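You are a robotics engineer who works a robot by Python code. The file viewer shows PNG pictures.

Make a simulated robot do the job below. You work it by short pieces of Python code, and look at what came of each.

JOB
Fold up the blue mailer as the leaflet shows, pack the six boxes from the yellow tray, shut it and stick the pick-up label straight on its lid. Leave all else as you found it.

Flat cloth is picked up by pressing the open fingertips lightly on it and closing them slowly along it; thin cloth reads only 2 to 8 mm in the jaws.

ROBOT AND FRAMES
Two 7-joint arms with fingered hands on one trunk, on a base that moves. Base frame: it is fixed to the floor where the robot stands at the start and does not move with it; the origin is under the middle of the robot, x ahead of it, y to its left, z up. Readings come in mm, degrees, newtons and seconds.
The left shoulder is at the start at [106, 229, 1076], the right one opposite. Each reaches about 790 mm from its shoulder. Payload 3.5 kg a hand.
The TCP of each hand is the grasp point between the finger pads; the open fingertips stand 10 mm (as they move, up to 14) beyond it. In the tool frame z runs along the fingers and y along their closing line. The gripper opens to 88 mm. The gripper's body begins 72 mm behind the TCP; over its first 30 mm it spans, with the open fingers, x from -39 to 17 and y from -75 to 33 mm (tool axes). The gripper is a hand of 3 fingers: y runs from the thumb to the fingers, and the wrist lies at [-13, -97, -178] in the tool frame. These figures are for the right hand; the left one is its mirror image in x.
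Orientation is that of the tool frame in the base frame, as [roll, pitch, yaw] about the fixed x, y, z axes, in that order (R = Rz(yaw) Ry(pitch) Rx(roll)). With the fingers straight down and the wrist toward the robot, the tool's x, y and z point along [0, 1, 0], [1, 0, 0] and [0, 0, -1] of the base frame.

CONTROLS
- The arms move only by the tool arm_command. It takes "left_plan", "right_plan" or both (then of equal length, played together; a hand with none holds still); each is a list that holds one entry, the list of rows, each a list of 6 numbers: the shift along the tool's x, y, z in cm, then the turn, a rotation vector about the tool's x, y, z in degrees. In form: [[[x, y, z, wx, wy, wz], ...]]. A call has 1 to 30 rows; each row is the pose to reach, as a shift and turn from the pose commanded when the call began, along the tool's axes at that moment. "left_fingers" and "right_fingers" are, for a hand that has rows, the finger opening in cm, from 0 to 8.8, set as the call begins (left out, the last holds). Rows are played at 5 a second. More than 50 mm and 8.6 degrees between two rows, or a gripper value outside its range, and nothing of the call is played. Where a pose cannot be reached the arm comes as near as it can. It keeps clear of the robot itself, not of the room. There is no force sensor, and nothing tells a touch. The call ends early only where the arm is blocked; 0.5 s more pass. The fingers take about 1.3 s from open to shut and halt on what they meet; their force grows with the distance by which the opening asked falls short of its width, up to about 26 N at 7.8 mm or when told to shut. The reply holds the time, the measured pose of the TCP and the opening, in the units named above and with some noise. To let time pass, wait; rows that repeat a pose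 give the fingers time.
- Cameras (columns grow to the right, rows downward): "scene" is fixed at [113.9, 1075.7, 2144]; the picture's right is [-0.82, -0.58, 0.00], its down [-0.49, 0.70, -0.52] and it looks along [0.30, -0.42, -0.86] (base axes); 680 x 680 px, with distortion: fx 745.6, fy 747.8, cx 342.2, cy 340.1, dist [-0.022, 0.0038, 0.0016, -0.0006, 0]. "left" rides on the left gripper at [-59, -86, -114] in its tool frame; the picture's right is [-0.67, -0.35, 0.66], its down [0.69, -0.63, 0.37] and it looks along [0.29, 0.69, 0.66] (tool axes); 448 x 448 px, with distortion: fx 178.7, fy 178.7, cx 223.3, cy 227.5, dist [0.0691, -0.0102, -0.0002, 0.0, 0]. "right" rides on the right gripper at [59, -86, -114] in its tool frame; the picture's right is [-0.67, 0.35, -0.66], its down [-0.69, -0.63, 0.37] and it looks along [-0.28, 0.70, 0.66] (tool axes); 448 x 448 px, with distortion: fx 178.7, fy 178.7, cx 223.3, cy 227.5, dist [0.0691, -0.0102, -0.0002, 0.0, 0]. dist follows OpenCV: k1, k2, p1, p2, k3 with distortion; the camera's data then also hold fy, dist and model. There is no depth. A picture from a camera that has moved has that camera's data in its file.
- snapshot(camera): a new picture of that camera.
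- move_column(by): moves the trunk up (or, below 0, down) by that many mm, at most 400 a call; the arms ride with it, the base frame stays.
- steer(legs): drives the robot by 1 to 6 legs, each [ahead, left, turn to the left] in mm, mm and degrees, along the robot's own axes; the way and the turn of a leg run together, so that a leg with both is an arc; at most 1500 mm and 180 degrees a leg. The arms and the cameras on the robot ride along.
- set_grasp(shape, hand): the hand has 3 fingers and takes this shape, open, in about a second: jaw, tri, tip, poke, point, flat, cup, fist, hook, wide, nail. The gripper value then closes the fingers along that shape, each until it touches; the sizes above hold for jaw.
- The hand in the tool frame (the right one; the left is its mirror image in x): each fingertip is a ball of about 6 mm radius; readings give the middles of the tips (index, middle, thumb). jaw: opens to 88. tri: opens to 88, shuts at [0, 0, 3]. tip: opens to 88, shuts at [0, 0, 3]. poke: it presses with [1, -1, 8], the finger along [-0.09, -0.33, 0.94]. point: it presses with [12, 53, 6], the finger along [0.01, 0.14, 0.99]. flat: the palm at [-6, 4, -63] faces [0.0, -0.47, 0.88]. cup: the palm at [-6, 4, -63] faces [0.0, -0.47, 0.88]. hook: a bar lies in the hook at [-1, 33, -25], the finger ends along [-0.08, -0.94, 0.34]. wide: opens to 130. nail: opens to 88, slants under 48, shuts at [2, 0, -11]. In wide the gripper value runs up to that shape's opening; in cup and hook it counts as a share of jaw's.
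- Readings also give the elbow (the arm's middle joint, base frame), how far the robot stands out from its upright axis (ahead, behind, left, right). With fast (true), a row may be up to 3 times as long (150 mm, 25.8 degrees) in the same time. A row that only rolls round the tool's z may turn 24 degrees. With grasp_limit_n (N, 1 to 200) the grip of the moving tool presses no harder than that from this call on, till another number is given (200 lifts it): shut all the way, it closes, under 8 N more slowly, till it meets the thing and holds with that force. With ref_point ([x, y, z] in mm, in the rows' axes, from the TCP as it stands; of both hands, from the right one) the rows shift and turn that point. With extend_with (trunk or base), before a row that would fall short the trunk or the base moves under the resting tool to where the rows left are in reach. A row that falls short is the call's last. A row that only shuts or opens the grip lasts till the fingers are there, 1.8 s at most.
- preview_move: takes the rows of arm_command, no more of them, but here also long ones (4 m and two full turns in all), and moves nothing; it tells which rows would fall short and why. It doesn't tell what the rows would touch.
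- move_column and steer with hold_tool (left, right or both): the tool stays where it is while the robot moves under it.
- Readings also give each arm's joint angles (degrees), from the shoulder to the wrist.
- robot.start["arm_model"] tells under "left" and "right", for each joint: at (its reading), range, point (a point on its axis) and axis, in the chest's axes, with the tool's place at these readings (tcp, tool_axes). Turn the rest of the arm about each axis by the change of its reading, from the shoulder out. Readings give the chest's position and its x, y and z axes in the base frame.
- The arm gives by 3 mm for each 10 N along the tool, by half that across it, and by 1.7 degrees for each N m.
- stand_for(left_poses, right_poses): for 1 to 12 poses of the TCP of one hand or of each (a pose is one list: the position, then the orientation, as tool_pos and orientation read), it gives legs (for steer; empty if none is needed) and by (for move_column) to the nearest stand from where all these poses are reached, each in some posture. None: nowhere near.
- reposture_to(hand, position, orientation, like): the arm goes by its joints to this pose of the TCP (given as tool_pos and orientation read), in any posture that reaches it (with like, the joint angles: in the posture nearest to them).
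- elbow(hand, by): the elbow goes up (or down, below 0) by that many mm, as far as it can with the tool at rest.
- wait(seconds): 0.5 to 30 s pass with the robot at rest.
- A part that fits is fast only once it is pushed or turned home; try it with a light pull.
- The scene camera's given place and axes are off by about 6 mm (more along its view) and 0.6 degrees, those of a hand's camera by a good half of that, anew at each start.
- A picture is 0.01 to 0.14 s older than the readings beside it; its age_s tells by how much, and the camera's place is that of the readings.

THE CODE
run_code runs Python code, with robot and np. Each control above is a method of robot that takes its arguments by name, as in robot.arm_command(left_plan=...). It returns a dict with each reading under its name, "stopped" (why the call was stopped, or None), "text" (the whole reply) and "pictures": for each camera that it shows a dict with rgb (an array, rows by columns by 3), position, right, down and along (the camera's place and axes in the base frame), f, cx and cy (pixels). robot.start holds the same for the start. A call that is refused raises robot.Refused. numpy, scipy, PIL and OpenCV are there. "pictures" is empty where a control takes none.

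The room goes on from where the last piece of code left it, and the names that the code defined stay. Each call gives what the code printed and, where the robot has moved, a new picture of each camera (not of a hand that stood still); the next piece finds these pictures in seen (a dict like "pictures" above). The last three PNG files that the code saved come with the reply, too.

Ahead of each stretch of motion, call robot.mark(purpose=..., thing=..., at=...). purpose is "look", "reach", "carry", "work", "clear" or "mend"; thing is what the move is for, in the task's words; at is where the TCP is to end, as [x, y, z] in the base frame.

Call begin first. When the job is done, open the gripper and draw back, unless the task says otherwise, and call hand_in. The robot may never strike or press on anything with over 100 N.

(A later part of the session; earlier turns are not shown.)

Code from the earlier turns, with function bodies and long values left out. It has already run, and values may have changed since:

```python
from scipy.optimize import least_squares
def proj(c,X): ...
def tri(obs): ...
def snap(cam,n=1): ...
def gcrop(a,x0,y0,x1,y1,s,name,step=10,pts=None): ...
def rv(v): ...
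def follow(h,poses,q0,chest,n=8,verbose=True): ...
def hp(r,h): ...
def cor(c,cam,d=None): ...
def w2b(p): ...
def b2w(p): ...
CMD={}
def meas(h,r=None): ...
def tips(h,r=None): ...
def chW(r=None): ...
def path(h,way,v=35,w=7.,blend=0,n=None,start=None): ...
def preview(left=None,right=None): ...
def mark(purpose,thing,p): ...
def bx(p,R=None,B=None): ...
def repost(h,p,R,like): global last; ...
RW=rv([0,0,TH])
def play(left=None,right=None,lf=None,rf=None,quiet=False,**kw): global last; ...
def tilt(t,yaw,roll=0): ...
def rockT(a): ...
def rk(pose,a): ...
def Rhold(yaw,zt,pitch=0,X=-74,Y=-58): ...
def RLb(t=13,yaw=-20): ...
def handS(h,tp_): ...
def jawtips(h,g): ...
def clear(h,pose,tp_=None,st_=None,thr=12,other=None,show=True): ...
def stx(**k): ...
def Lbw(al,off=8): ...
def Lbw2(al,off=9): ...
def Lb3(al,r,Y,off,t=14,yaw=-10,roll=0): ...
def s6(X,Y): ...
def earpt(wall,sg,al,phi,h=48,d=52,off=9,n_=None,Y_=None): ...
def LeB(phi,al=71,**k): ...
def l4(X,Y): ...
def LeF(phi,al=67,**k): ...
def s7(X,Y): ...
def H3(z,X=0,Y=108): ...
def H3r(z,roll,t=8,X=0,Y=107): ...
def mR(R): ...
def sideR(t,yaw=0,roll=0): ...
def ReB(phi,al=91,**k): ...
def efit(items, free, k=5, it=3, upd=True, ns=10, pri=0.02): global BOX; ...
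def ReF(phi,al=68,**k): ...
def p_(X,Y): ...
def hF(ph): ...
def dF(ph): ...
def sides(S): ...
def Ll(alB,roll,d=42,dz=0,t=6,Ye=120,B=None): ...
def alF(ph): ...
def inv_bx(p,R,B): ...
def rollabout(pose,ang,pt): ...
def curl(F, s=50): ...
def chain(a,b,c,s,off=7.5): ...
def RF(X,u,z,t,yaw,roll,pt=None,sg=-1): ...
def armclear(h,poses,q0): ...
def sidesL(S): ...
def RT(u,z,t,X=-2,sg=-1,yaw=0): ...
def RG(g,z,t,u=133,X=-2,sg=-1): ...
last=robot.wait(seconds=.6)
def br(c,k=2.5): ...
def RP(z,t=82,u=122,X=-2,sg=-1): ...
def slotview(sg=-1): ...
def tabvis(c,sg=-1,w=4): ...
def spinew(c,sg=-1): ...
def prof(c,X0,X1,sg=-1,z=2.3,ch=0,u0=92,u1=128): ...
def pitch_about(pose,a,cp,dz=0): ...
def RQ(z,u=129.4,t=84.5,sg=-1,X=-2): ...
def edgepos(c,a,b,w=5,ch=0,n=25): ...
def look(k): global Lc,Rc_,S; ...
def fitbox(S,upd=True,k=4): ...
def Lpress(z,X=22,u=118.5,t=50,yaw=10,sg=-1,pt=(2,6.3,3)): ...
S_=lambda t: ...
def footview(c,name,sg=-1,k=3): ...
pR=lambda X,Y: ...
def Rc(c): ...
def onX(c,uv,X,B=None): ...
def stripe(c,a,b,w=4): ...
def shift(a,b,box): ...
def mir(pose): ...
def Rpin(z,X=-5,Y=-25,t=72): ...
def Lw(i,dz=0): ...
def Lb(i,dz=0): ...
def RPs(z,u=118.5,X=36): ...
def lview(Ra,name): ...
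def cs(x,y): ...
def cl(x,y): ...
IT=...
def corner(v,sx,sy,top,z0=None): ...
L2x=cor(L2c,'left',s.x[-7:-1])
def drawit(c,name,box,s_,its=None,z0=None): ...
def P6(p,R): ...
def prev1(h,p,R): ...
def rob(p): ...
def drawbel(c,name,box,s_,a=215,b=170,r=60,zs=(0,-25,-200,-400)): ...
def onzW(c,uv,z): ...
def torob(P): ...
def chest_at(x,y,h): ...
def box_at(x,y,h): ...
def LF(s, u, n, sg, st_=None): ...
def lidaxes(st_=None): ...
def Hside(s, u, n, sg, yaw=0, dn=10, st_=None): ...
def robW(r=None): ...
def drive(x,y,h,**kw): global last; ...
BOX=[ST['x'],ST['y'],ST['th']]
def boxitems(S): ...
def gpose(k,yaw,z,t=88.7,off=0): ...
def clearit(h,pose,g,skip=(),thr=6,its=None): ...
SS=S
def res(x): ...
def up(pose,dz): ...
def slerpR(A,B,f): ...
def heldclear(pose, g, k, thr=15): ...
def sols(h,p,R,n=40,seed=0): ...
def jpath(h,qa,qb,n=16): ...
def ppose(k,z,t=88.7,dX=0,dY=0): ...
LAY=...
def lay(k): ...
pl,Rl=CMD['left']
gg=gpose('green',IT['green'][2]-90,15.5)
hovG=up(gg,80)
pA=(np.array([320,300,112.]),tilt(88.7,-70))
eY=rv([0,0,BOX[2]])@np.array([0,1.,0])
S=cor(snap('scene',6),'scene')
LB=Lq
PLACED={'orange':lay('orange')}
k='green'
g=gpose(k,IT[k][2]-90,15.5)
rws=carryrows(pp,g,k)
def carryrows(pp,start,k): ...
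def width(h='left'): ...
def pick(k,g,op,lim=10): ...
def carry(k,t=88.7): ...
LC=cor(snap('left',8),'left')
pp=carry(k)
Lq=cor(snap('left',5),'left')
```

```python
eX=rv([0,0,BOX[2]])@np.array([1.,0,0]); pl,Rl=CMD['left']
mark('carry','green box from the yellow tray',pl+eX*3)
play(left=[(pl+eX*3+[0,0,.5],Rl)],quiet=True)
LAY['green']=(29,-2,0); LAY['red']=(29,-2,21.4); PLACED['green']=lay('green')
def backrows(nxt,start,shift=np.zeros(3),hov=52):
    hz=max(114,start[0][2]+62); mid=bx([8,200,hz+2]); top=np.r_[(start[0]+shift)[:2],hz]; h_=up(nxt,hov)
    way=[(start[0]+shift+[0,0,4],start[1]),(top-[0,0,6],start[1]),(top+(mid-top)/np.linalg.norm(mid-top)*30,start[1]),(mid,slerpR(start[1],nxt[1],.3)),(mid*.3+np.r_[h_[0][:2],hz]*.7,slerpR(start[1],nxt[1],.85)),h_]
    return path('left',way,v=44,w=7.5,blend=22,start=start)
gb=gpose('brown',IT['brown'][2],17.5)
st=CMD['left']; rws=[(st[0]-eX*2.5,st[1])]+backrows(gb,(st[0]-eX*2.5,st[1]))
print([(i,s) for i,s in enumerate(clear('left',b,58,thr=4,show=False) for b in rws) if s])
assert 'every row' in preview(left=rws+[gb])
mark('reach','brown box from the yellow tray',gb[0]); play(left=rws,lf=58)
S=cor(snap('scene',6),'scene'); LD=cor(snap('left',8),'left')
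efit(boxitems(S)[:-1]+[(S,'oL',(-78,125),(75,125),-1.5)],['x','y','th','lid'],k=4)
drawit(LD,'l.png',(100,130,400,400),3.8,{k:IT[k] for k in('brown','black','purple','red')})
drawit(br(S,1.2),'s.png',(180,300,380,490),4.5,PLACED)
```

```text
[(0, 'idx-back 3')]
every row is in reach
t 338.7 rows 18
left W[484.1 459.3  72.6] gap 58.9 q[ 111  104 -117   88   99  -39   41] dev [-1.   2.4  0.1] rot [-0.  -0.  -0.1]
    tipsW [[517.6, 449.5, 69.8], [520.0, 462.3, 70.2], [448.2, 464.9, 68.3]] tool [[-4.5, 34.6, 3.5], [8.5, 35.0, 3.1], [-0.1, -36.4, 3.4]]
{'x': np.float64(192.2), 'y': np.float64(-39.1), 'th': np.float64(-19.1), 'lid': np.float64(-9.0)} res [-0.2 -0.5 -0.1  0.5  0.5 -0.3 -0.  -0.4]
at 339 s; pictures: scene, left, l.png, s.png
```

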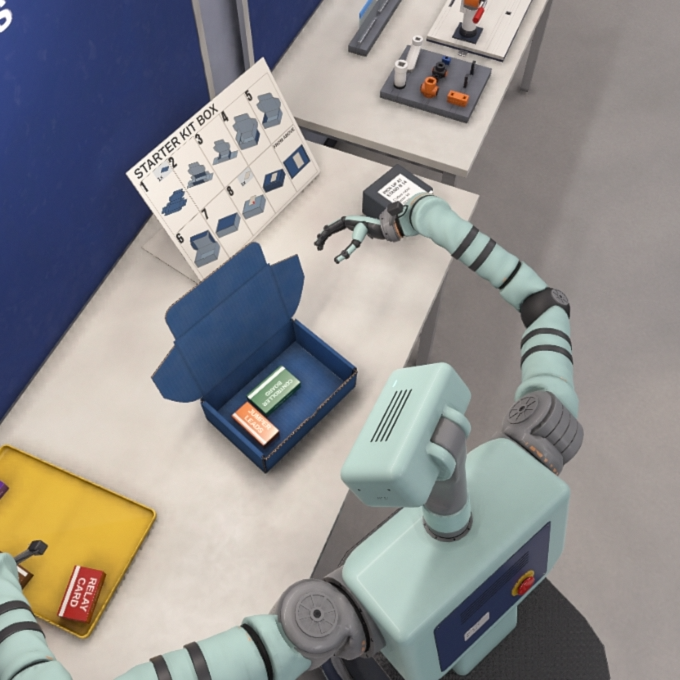

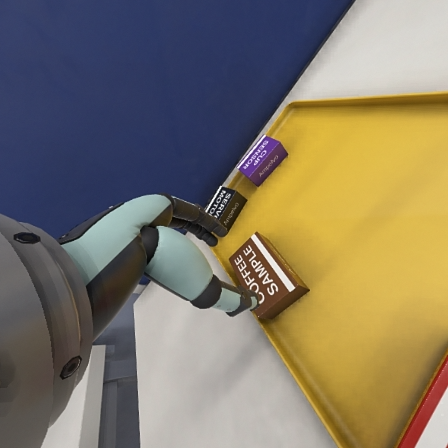

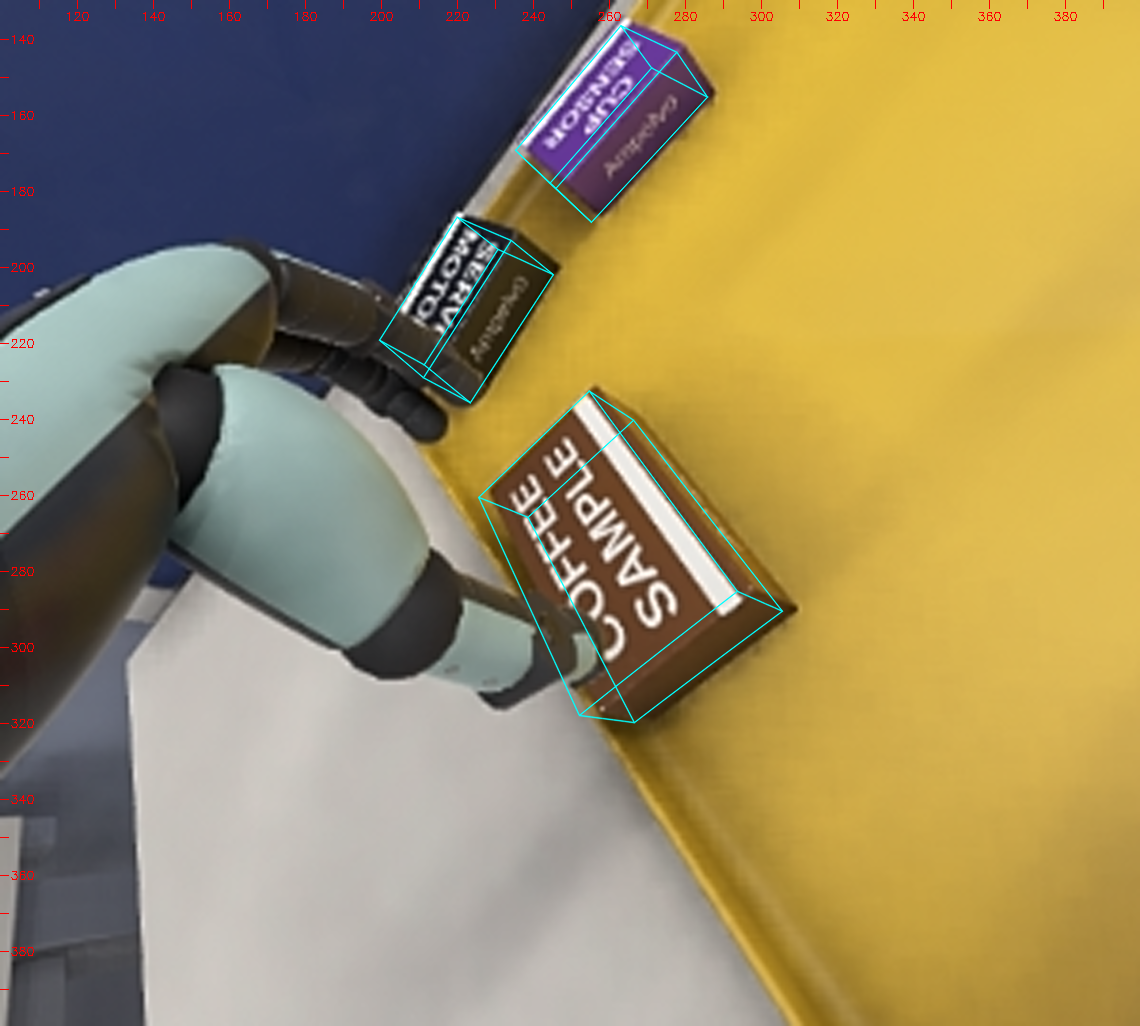

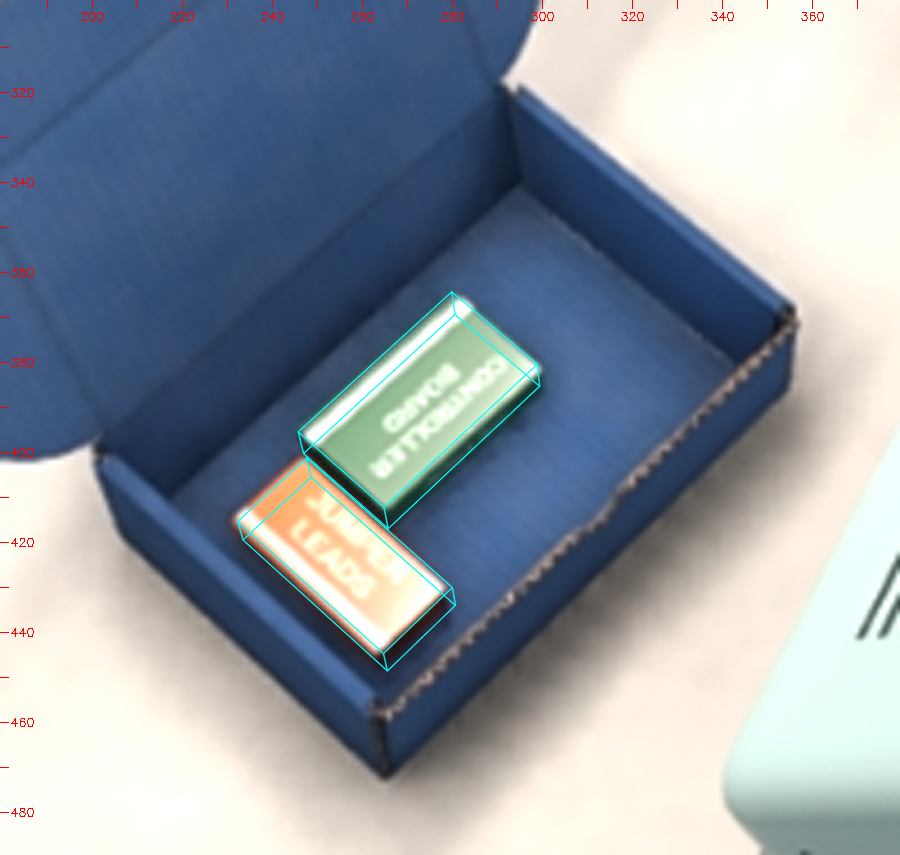

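```python
def campose(c,h='left'):
    # tool pose implied by a (corrected) hand picture
    m=-1 if h=='left' else 1; return c
raw=snap('left',8)
pm,Rm=meas('left'); print('cam in tool by reading',((b2w(raw['position'])-pm)@Rm).round(2), (Rc(raw)@RW@Rm).round(3).tolist())
def relfit(c,k,picks,free=(0,1,2)):
    v0=np.array(IT[k],float)
    def res(x):
        v=v0.copy(); v[list(free)]=x; return np.r_[np.concatenate([proj(c,w2b(corner(v,*a)))[0]-uv for a,uv in picks]),.03*(x-v0[list(free)])]
    s=least_squares(res,v0[list(free)],loss='soft_l1'); v=v0.copy(); v[list(free)]=s.x; print(k,v.round(1),s.fun[:2*len(picks)].round(1)); return list(v)
gcrop(LD['rgb'],195,125,325,330,5.5,'a.png')
```

```text
cam in tool by reading [ -61.25  -84.96 -112.36] [[-0.669, -0.35, 0.656], [0.688, -0.627, 0.367], [0.283, 0.696, 0.66]]
at 339 s; pictures: a.png
```

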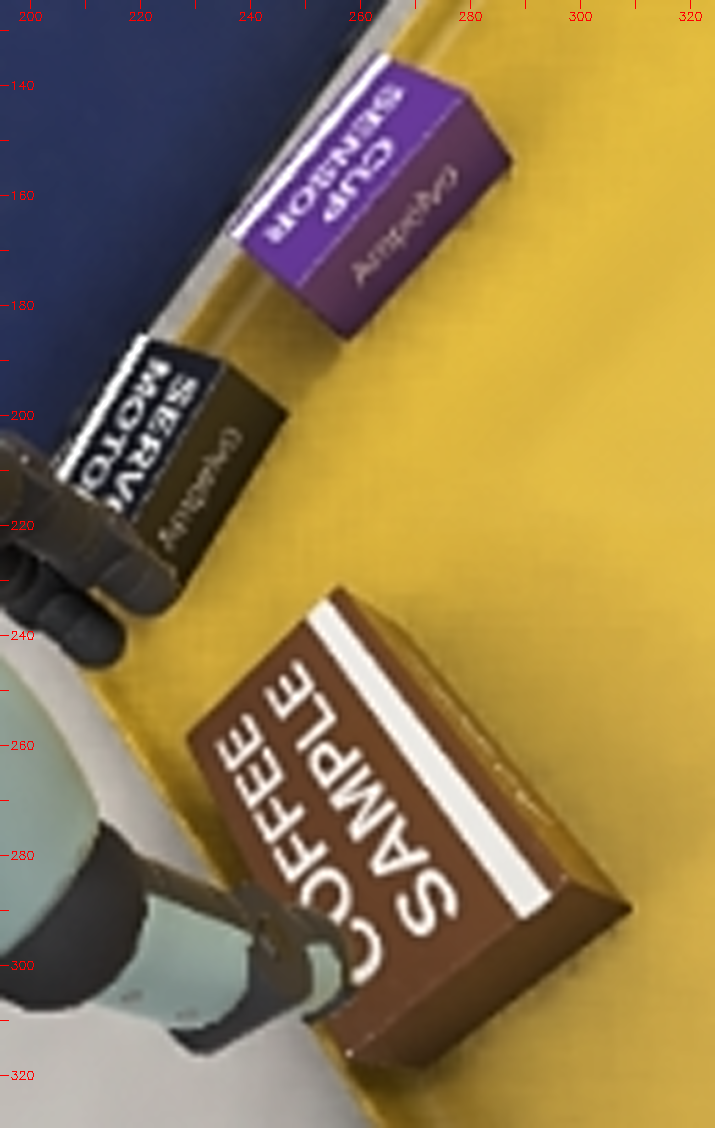

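```python
MOUNT={}
for h in('left','right'):
    p,R=hp(robot.start,h); c=robot.start['pictures'][h]; MOUNT[h]=((np.array(c['position'])-p)@R,Rc(c)@R); print(h,MOUNT[h][0].round(2),MOUNT[h][1].round(4).tolist())
def atcmd(c,h,pose=None):
    p,R=CMD[h] if pose is None else pose; o=dict(c); Rb=RW@R; o['position']=w2b(p)+Rb@MOUNT[h][0]; o['right'],o['down'],o['along']=MOUNT[h][1]@Rb.T; return cor(o,h)
def hpic(h,n=8): return atcmd(snap(h,n),h)
LD=atcmd(LD,'left')
vb=relfit(LD,'brown',[((1,-1,1),(256.3,231)),((1,1,1),(228.3,258.5)),((-1,-1,1),(297,283.8)),((-1,-1,0),(309.5,289.7)),((-1,1,1),(257.3,317))],(0,1,2,5))
vp=relfit(LD,'purple',[((-1,-1,1),(263.5,133.7)),((1,-1,1),(236.3,167)),((-1,1,1),(279.5,141.3)),((1,1,1),(248.5,177)),((-1,1,0),(287.7,154.3)),((1,1,0),(258,186.7))],(0,1,2,5))
vk=relfit(LD,'black',[((-1,-1,1),(220,185)),((-1,1,1),(235,190.3)),((-1,1,0),(247,199.5))],(0,1))
```

```text
left [ -62.05  -85.6  -112.85] [[-0.6702, -0.3489, 0.6552], [0.6841, -0.6327, 0.363], [0.2879, 0.6914, 0.6626]]
right [  58.8  -85.9 -111.2] [[-0.67, 0.3482, -0.6556], [-0.6856, -0.6287, 0.3668], [-0.2845, 0.6953, 0.66]]
brown [482.8 452.6  -8.2  69.7  49.   25.2] [ 0.9 -0.  -0.6  0.8  0.9  0.  -0.1 -0.6 -1.7 -0. ]
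purple [603.9 346.4  83.5  58.9  37.9  25.1] [ 0.6  0.3 -0.1  0.6  0.1 -0.9 -1.   0.4  0.4 -1.1 -0.6  0.2]
black [606.4 434.9  97.8  60.9  40.4  26.6] [ 0.8 -0.5  0.1  0.3 -0.9  0.2]
at 339 s; pictures: none, as the robot has not moved
```

```python
A_=np.array([[-0.670,0.349,-0.6555],[-0.686,-0.629,0.366],[-0.285,0.694,0.661]]); U,_,V=np.linalg.svd(A_); A_=U@V
MOUNT={'right':(np.array([59,-86,-114.]),A_),'left':(np.array([-59,-86,-114.]),np.diag([-1,1,1.])@A_@np.diag([-1,1,1.]))}
print(MOUNT['left'][1].round(3))
LD=atcmd(LD,'left')
vb=relfit(LD,'brown',[((1,-1,1),(256.3,231)),((1,1,1),(228.3,258.5)),((-1,-1,1),(297,283.8)),((-1,-1,0),(309.5,289.7)),((-1,1,1),(257.3,317))],(0,1,2,5))
vp=relfit(LD,'purple',[((-1,-1,1),(263.5,133.7)),((1,-1,1),(236.3,167)),((-1,1,1),(279.5,141.3)),((1,1,1),(248.5,177)),((-1,1,0),(287.7,154.3)),((1,1,0),(258,186.7))],(0,1,2,5))
vk=relfit(LD,'black',[((-1,-1,1),(220,185)),((-1,1,1),(235,190.3)),((-1,1,0),(247,199.5))],(0,1))
```

```text
[[-0.67 -0.35  0.66]
 [ 0.69 -0.63  0.37]
 [ 0.28  0.69  0.66]]
brown [483.8 455.2  -8.4  69.7  49.   26.1] [ 0.9  0.1 -0.5  0.9  0.7 -0.   0.  -0.5 -1.8 -0.2]
purple [605.9 348.   83.2  58.9  37.9  25.7] [ 0.6  0.4  0.   0.5 -0.1 -0.7 -1.   0.1  0.4 -0.7 -0.4  0.2]
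black [609.3 437.   97.8  60.9  40.4  26.6] [ 0.9 -0.4  0.1  0.3 -1.   0.1]
at 339 s; pictures: none, as the robot has not moved
```

```python
def pick(k,g,op,lim=10,v=20):
    mark('reach',k+' box from the yellow tray',g[0])
    r=path('left',[g],v=v); play(left=r,lf=op,quiet=True)
    play(left=[g],lf=0,grasp_limit_n=lim); print('width',round(width(),1))
def carry(k,t=88.7):
    gm=CMD['left']; pp=ppose(k,gm[0][2]-3-.8,t); rws=carryrows(pp,CMD['left'],k)
    bad=[(i,clear('left',b,width()+1,thr=3,show=False),heldclear(b,gm,k,8)) for i,b in enumerate(rws)]; print([b for b in bad if b[1] or b[2]])
    assert 'every row' in preview(left=rws)
    mark('carry',k+' box from the yellow tray',pp[0]); play(left=rws); return pp
LAY['green']=(26.3,-2.8,0); PLACED={k:lay(k) for k in('orange','green')}; LAY['red']=(27,-2.8,21.4); LAY['brown']=(23.5,-80.5,0)
k='brown'; IT[k]=vb; g=gpose(k,IT[k][2],17.5)
pick(k,g,84)
LE=hpic('left')
assert 63<width()<73
pp=carry(k)
Lq=hpic('left',5); drawit(br(Lq,1.5),'l.png',(100,100,448,448),3.0,{k:lay(k),**PLACED})
drawit(LE,'a.png',(130,90,330,350),4.2,{'brown':vb,'purple':vp,'black':vk})
```

```text
t 341.0 rows 1
left W[482.6 454.   20.6] gap 68.8 q[ 104  100 -118   88   90  -29   47] dev [-1.  -0.2  0.1] rot [-0.  -0.  -0.2]
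    tipsW [[520.8, 443.2, 18.3], [524.5, 457.4, 18.6], [442.3, 460.1, 16.7]] tool [[-5.0, 39.4, 3.1], [9.6, 40.9, 2.9], [0.0, -40.8, 2.9]]
width 68.4
[]
every row is in reach
t 346.4 rows 21
left W[ 188.1 -121.7   19.5] gap 65.0 q[ 122   18 -105   86   92  -81  135] dev [0.4 2.2 0.1] rot [0.1 0.3 0. ]
    tipsW [[223.7, -139.3, 17.0], [229.5, -127.4, 16.7], [151.0, -108.9, 15.7]] tool [[-5.0, 39.4, 3.1], [8.1, 41.0, 3.5], [0.0, -39.3, 3.1]]
at 346 s; pictures: scene, left, l.png, a.png
```

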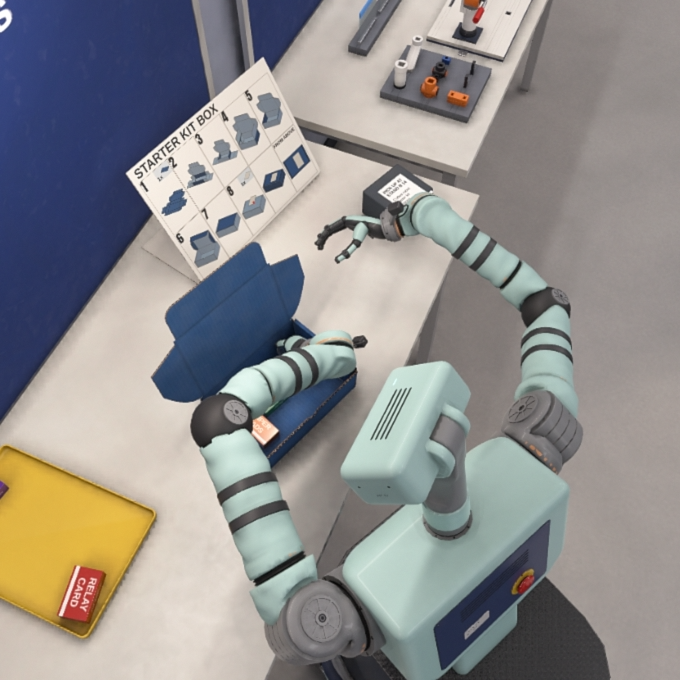

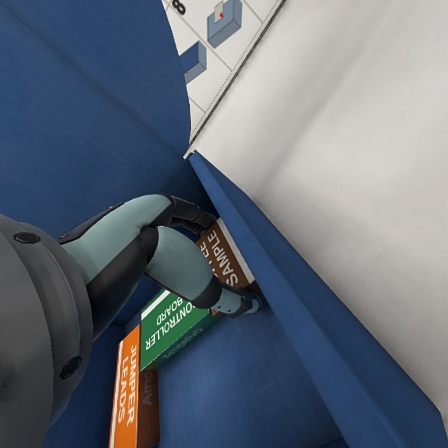

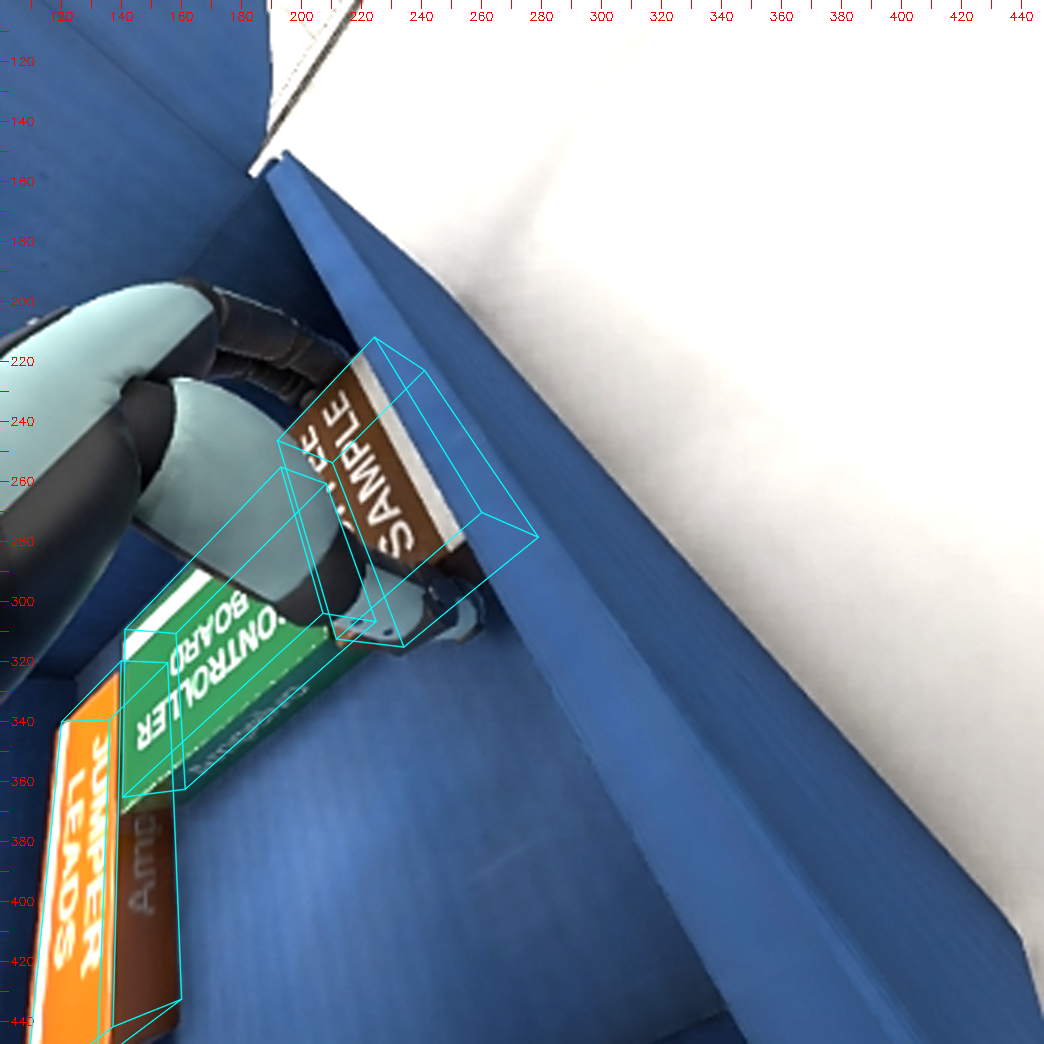

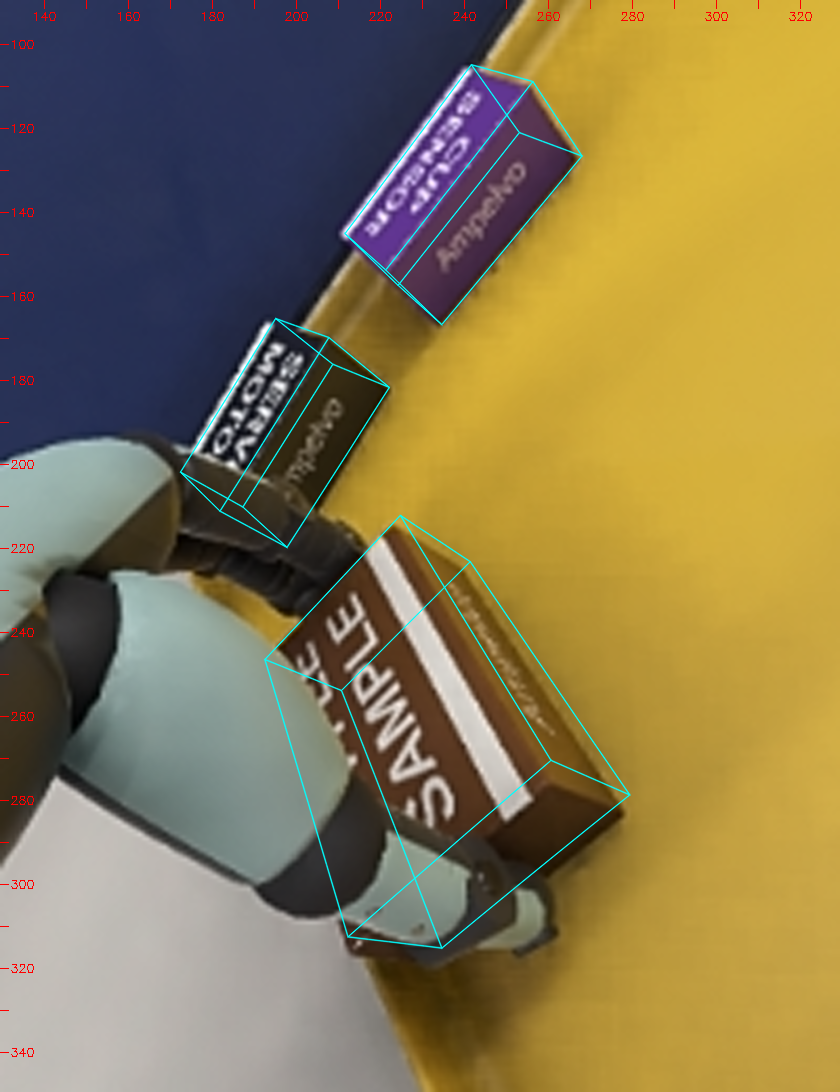

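```python
gcrop(LE['rgb'],185,70,285,190,9,'a.png'); gcrop(LC['rgb'],170,150,230,215,14,'b.png')
for c in (LE,LD,LC,L2x): print(b2w(c['position']).round())
gcrop(LD['rgb'],195,85,315,205,9,'c.png')
```

```text
[382. 409. 133.]
[383. 412. 185.]
[397. 363. 129.]
[162. 320. 265.]
at 346 s; pictures: a.png, b.png, c.png
```

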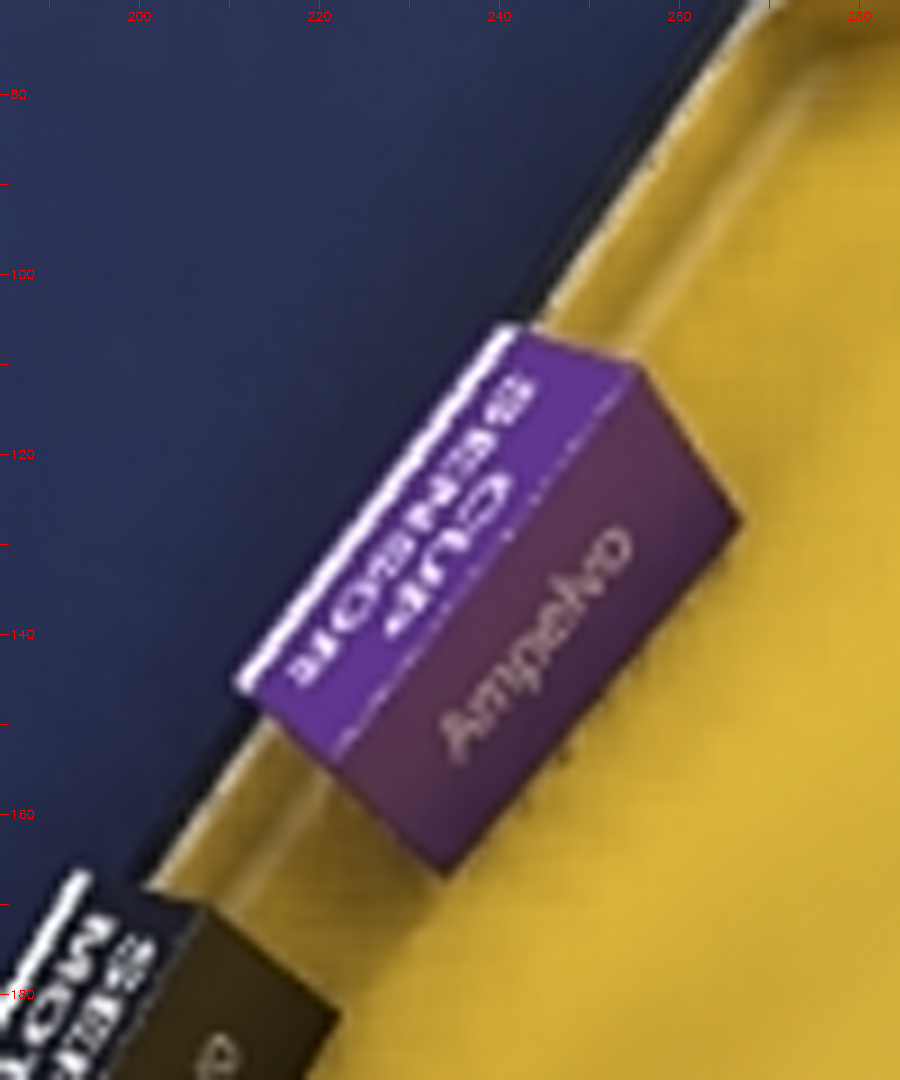

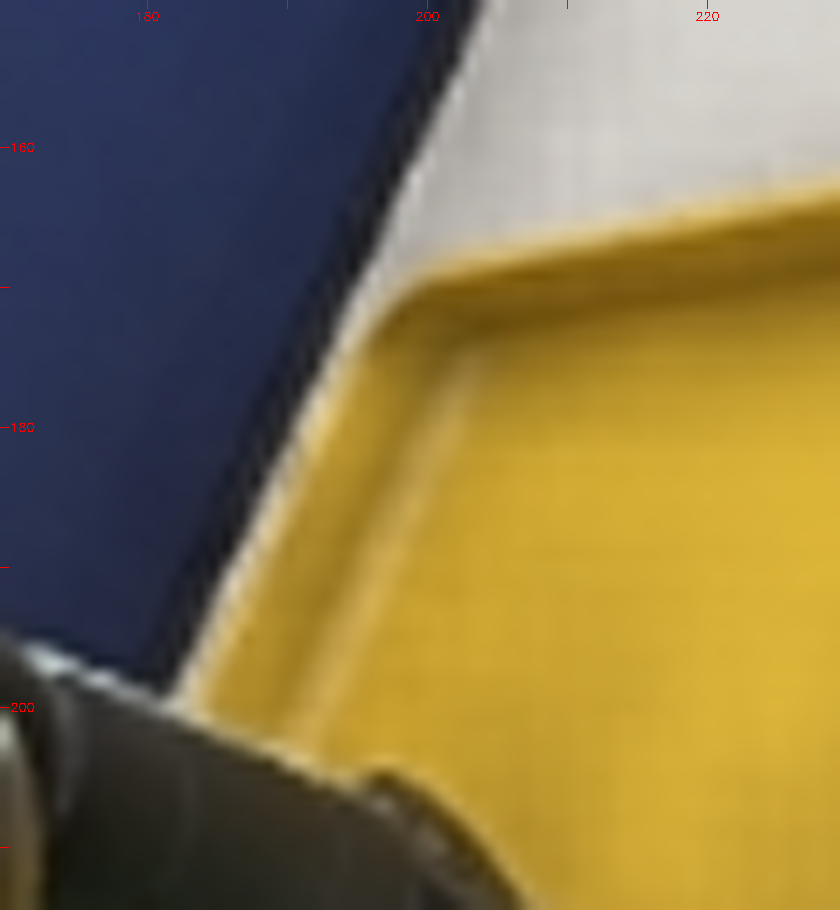

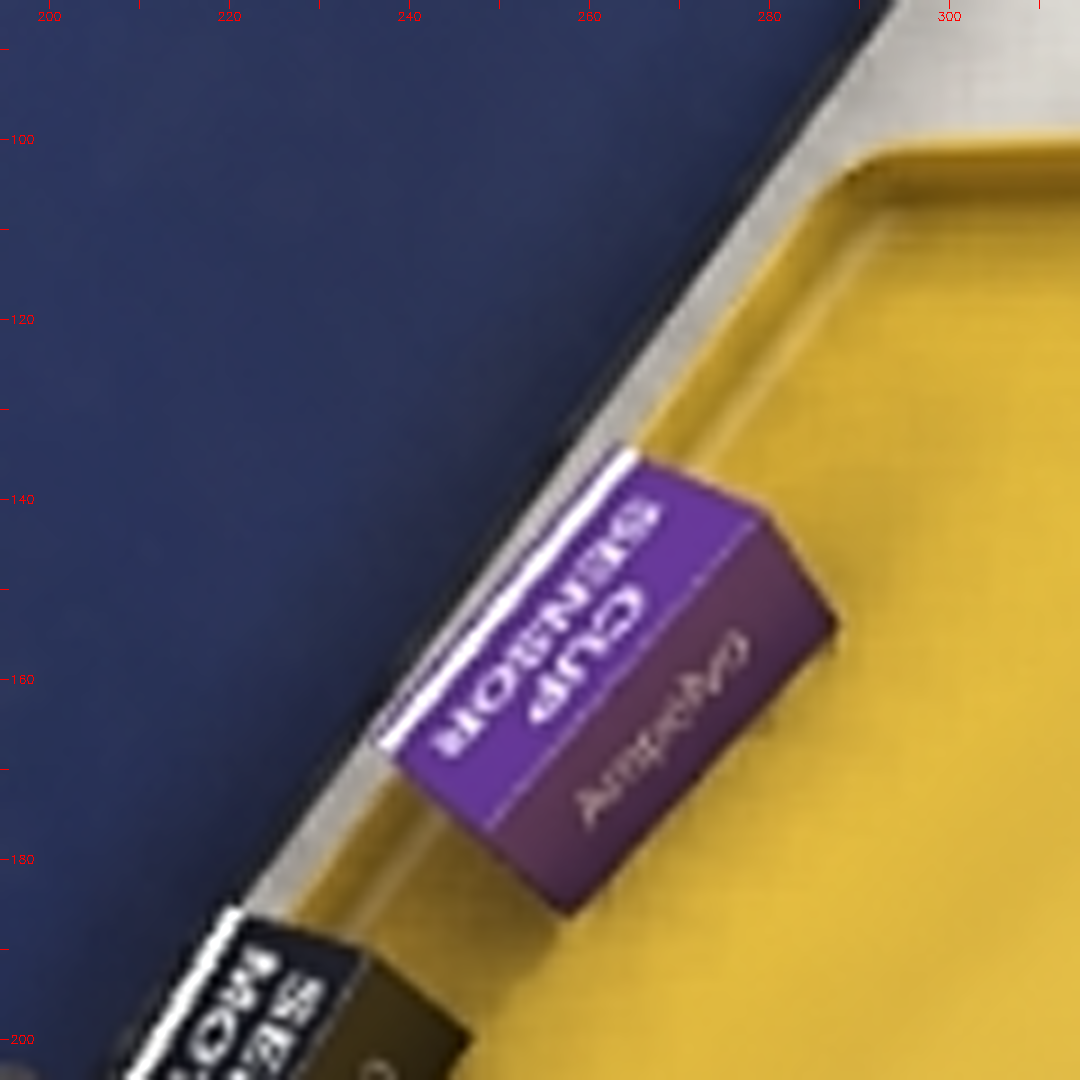

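```python
def triW(obs): X,r=tri(obs); return b2w(X).round(1),np.round(r,1)
print('rim top far-right corner',triW([(LC,(198,169.7)),(LD,(288.7,101.8)),(SS,(5,444.6)),(LB,(232.5,196.7))]))
for z in(12,15,18):
    print(z,onzW(LE,[(250,97),(208,160)],z).round(1).tolist(),onzW(LD,[(272,124),(232,178.5)],z).round(1).tolist(),onzW(L2x,[(250,81)],z).round(1).tolist())
print('floor edge',onzW(LE,[(260,98),(212.5,164)],4).round(1).tolist(),onzW(LD,[(279,124),(236,181)],4).round(1).tolist())
vp=relfit(LE,'purple',[((-1,-1,1),(240,105)),((1,-1,1),(210.3,145)),((-1,1,1),(255.3,109.3)),((1,1,1),(221.3,154)),((-1,1,0),(267,127.3)),((1,1,0),(234,167.3))],(0,1,2,4,5))
print([corner(vp,a,-1,1).round(1) for a in(-1,1)],[corner(vk,a,-1,1).round(1) for a in(-1,1)])
```

```text
rim top far-right corner (array([633.2, 258. ,  16.9]), array([1.1, 1.7, 0.7, 0.9]))
12 [[651.2, 290.1, 12.0], [647.5, 391.5, 12.0]] [[645.8, 288.5, 12.0], [645.1, 390.1, 12.0]] [[634.4, 290.1, 12.0]]
15 [[644.5, 293.0, 15.0], [640.8, 391.9, 15.0]] [[641.2, 290.7, 15.0], [640.6, 390.5, 15.0]] [[628.8, 290.4, 15.0]]
18 [[637.8, 296.0, 18.0], [634.2, 392.4, 18.0]] [[636.7, 292.8, 18.0], [636.0, 390.8, 18.0]] [[623.2, 290.8, 18.0]]
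floor edge [[640.8, 284.5, 4.0], [644.0, 391.8, 4.0]] [[642.0, 281.6, 4.0], [642.8, 389.0, 4.0]]
purple [607.7 348.7  83.6  58.9  40.6  25.8] [-0.1  0.2  0.1  0.   0.2  0.  -0.6  0.1  0.2 -0.2  0.1 -0.2]
[array([624.6, 317.1,  28.8]), array([631.2, 375.6,  28.8])] [array([633.4, 409.5,  29.6]), array([625.1, 469.9,  29.6])]
at 346 s; pictures: none, as the robot has not moved
```

```python
PLACED['brown']=lay('brown'); IT['purple']=vp; IT['black']=vk
gk=gpose('black',IT['black'][2]-90,24.8,87)
st=CMD['left']; rws=[st]+backrows(gk,st,hov=42)
print([(i,s) for i,s in enumerate(clear('left',b,74,thr=4,show=False) for b in rws) if s])
assert 'every row' in preview(left=rws+[gk])
mark('reach','black box from the yellow tray',gk[0]); play(left=rws,lf=74)
S=cor(snap('scene',6),'scene'); LF_=hpic('left')
efit(boxitems(S)[:-1]+[(S,'oL',(-78,125),(75,125),-1.5)],['x','y','th','lid'],k=4)
drawit(LF_,'l.png',(190,170,360,360),5.8,{k:IT[k] for k in('black','purple')})
drawit(br(S,1.2),'s.png',(180,300,380,490),4.5,PLACED)
```

```text
[]
every row is in reach
t 352.5 rows 21
left W[609.5 435.3  70.6] gap 74.0 q[  98   75 -106   46  111  -46   45] dev [ 0.3 -0.7  0.8] rot [-0.   0.1  0.2]
    tipsW [[651.9, 436.4, 69.8], [651.4, 450.2, 69.9], [566.3, 429.0, 66.6]] tool [[-4.8, 42.1, 2.9], [8.9, 43.5, 2.9], [-0.2, -43.8, 1.7]]
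{'x': np.float64(192.1), 'y': np.float64(-39.1), 'th': np.float64(-19.1), 'lid': np.float64(-9.1)} res [-0.1 -0.5 -0.   0.5  0.5 -0.2  0.  -0.4]
at 353 s; pictures: scene, left, l.png, s.png
```

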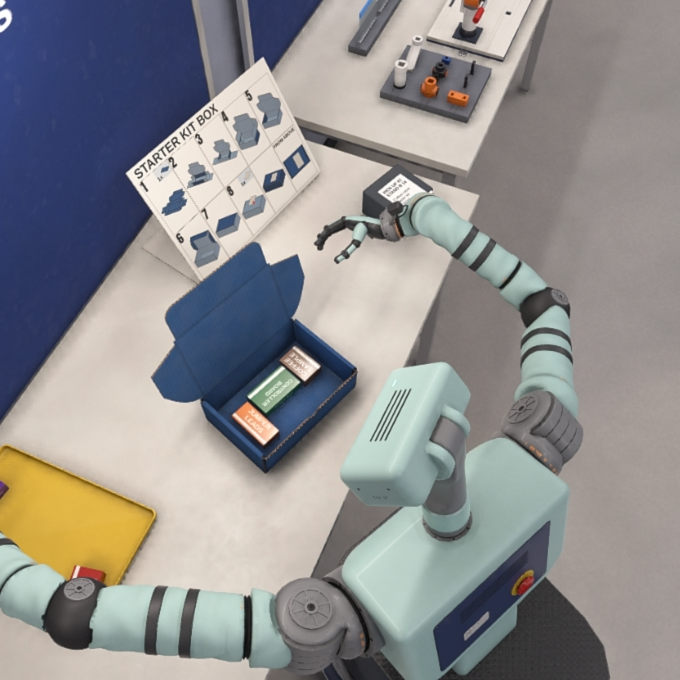

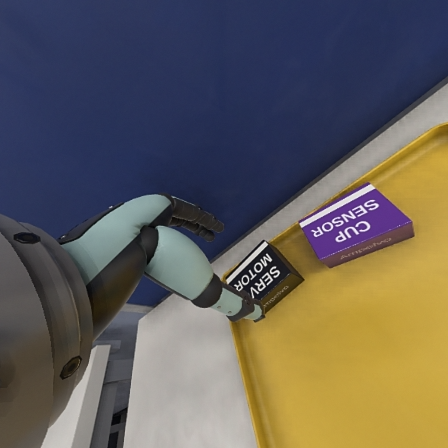

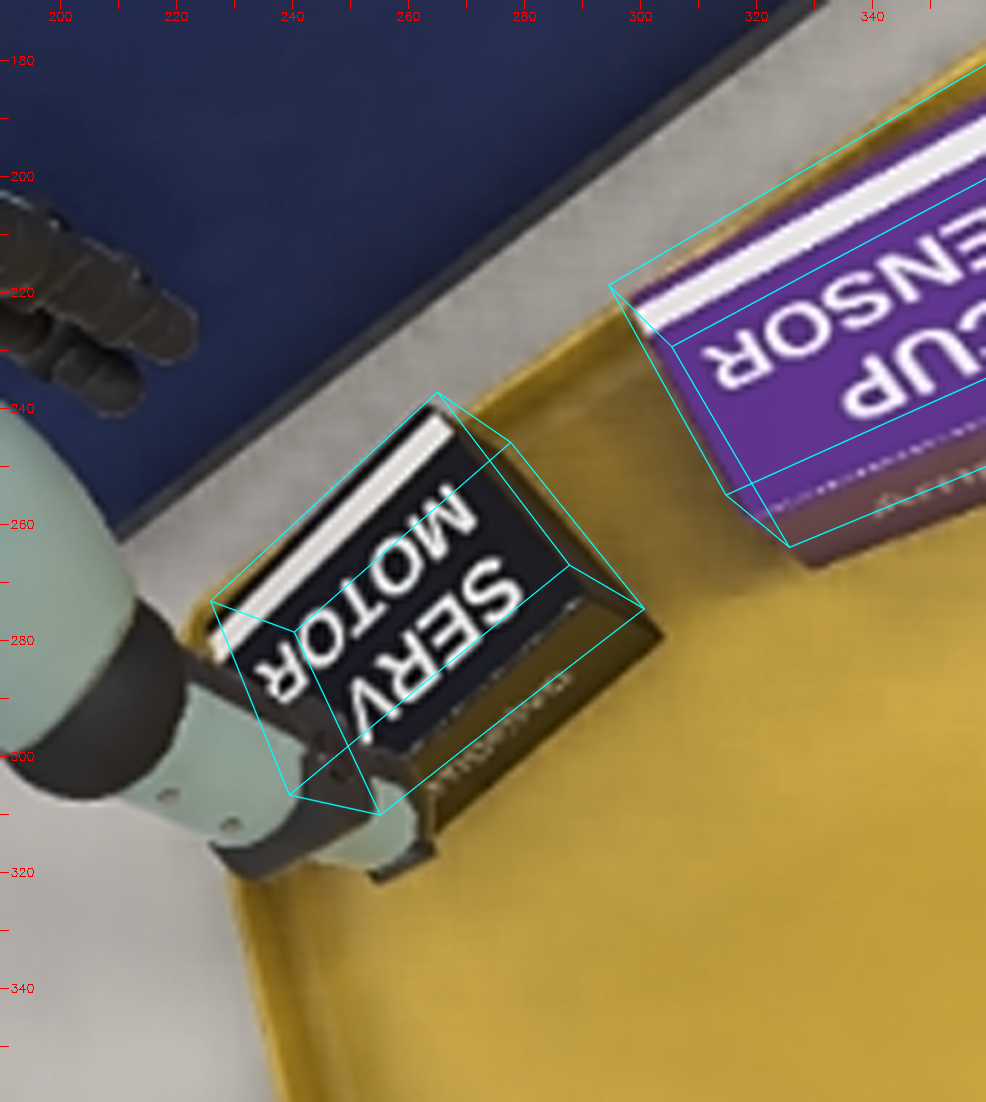

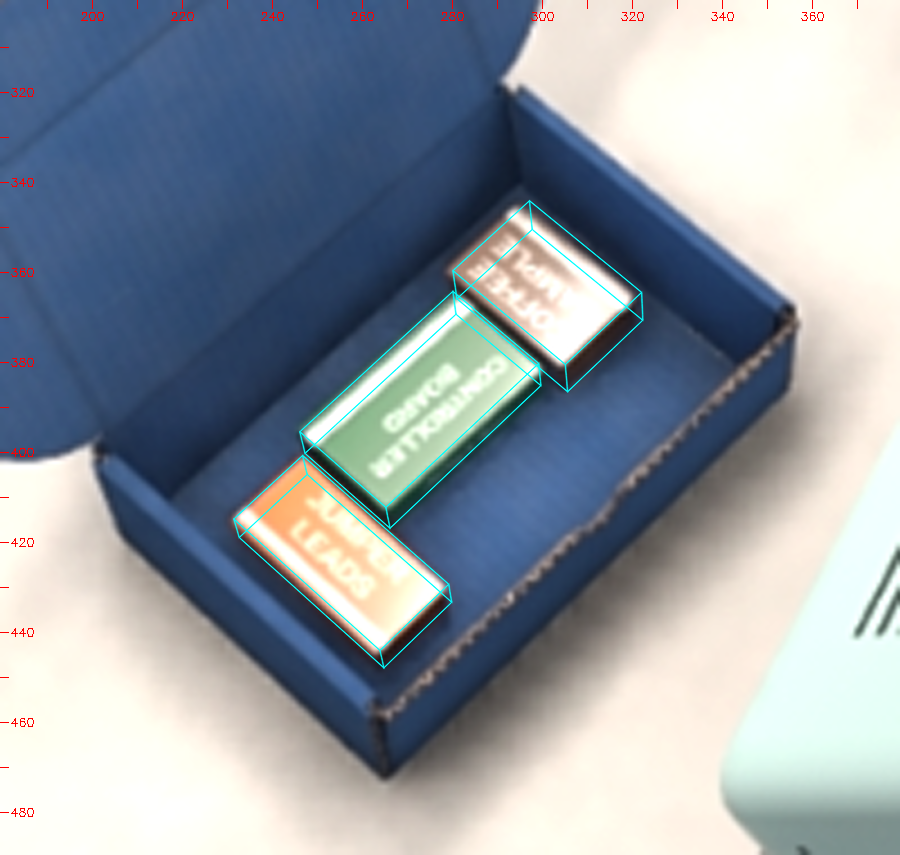

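```python
def multifit(k,obs,free=(0,1,2,3,4,5),sg=(1,1,1,.2,.2,.2)):
    v0=np.array(IT[k],float); n=len(free); sg=np.array(sg)
    def res(x):
        v=v0.copy(); v[list(free)]=x[:n]; r=[]
        for j,(c,picks) in enumerate(obs):
            cc=c if j==0 else cor(c,'left',x[n+6*(j-1):n+6*j]); r+=[proj(cc,w2b(corner(v,*a)))[0]-uv for a,uv in picks]
        return np.r_[np.concatenate(r),.05*(x[:n]-v0[list(free)]),.4*x[n:]/np.tile(sg*1.5,len(obs)-1)]
    s=least_squares(res,np.r_[v0[list(free)],np.zeros(6*(len(obs)-1))],loss='soft_l1'); v=v0.copy(); v[list(free)]=s.x[:n]; print(k,v.round(1),'max res',np.abs(s.fun[:2*sum(len(p) for c,p in obs)]).max().round(1),s.x[n:].round(1)); return list(v)
gcrop(LF_['rgb'],285,165,425,275,7,'a.png')
vk=multifit('black',[(LF_,[((-1,-1,1),(264.7,238.7)),((1,-1,1),(224.7,277.3)),((-1,1,1),(290.5,272)),((-1,1,0),(304.2,279.3))]),(LE,[((-1,-1,1),(193.3,166)),((-1,1,1),(207.8,170)),((-1,1,0),(222.2,182.3))]),(LD,[((-1,-1,1),(220,185)),((-1,1,1),(235,190.3)),((-1,1,0),(247,199.5))])])
vp=multifit('purple',[(LF_,[((1,-1,1),(297.3,221.7)),((1,1,1),(319.5,259)),((1,1,0),(330.3,268.2)),((-1,-1,1),(370.5,183)),((-1,1,1),(411.5,222)),((-1,1,0),(414.5,236))]),(LE,[((-1,-1,1),(240,105)),((1,-1,1),(210.3,145)),((-1,1,1),(255.3,109.3)),((1,1,1),(221.3,154)),((-1,1,0),(267,127.3)),((1,1,0),(234,167.3))])])
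for z in(14,16,18): print(z,onzW(LF_,[(271,241),(297,222.5),(350,184)],z).round(1).tolist())
print([corner(vp,a,-1,1).round(1) for a in(-1,1)],[corner(vk,a,-1,1).round(1) for a in(-1,1)])
```

```text
black [604.5 438.   99.2  62.5  43.5  27.2] max res 0.6 [ 1.1  0.3 -0.2 -0.   0.2  0.1  1.2  1.  -0.3 -0.1  0.1  0.1]
purple [602.1 348.6  82.6  57.2  39.7  25.4] max res 1.5 [ 1.4  0.3  0.8 -0.   0.2  0.4]
14 [[635.9, 410.3, 14.0], [636.2, 377.2, 14.0], [637.8, 322.2, 14.0]]
16 [[634.5, 409.8, 16.0], [634.8, 377.0, 16.0], [636.3, 322.7, 16.0]]
18 [[633.1, 409.2, 18.0], [633.4, 376.8, 18.0], [634.9, 323.2, 18.0]]
[array([618.1, 317.6,  28.4]), array([625.5, 374.4,  28.4])] [array([631. , 410.6,  30.2]), array([621. , 472.3,  30.2])]
at 353 s; pictures: a.png
```

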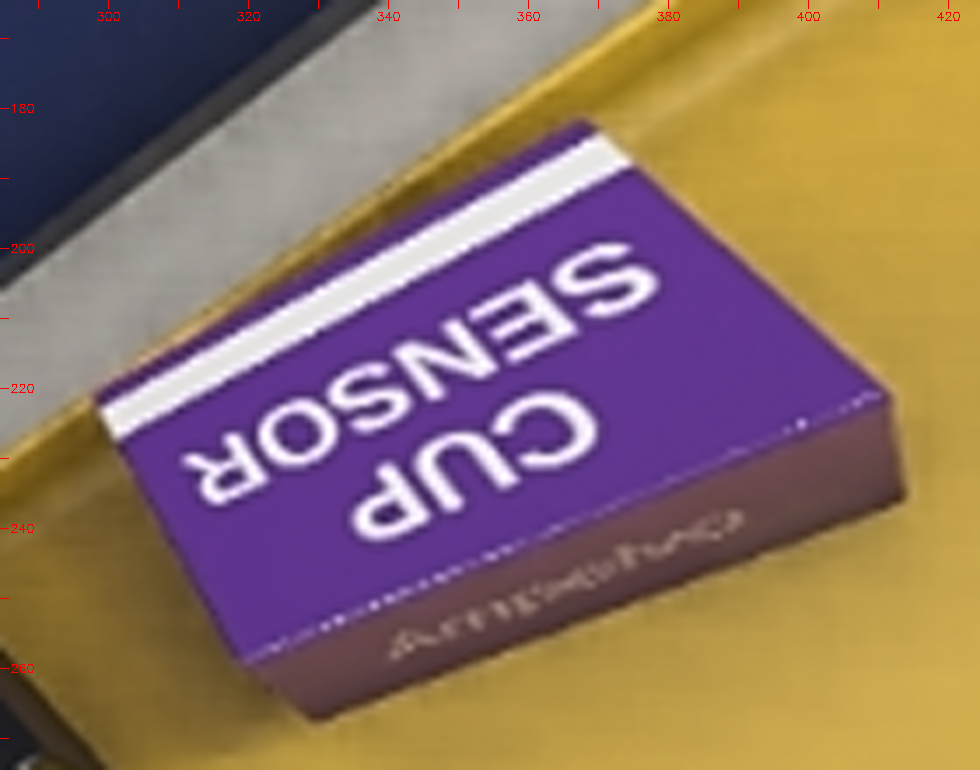

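```python
IT['black']=vk; IT['purple']=vp
LAY['brown']=(24.5,-79,0); PLACED['brown']=lay('brown'); LAY['black']=(-39,15,0); LAY['purple']=(-39,-48.5,0)
k='black'; g=gpose(k,IT[k][2]-90,24.3,87)
pick(k,g,56,v=17)
LG=hpic('left')
drawit(LG,'a.png',(160,130,448,340),3.9,{'black':vk,'purple':vp})
assert 36<width()<48
gm=CMD['left']; pp=ppose(k,gm[0][2]-3-.8,87); rws=carryrows(pp,gm,k)
for i,b in enumerate(rws[-5:]): print(b[0].round(),clear('left',b,44,thr=6,show=False),heldclear(b,gm,k,10),clearit('left',b,44,its=PLACED))
print('open',clear('left',pp,49,thr=6,show=False),clearit('left',pp,49,its=PLACED))
```

```text
t 354.9 rows 1
left W[604.9 438.7  27.1] gap 42.2 q[  94   74 -107   47  108  -41   48] dev [ 0.4  1.7 -0.2] rot [0.  0.4 0. ]
    tipsW [[632.1, 438.4, 25.1], [630.4, 451.2, 25.6], [578.3, 435.1, 23.3]] tool [[-4.7, 26.7, 3.2], [8.2, 27.1, 2.7], [0.7, -27.0, 2.5]]
width 41.3
[167.  -2. 108.]  {} {}
[160. -13.  73.]  {} {}
[160. -13.  40.] thb-front 2 {} {}
[160. -13.  29.] thb-front 1 {} {'green': 'idx 5'}
[160. -13.  26.] thb-front 1 {} {'green': 'idx 3'}
open thb-front -1 {'green': 'idx 2'}
at 355 s; pictures: scene, left, a.png
```

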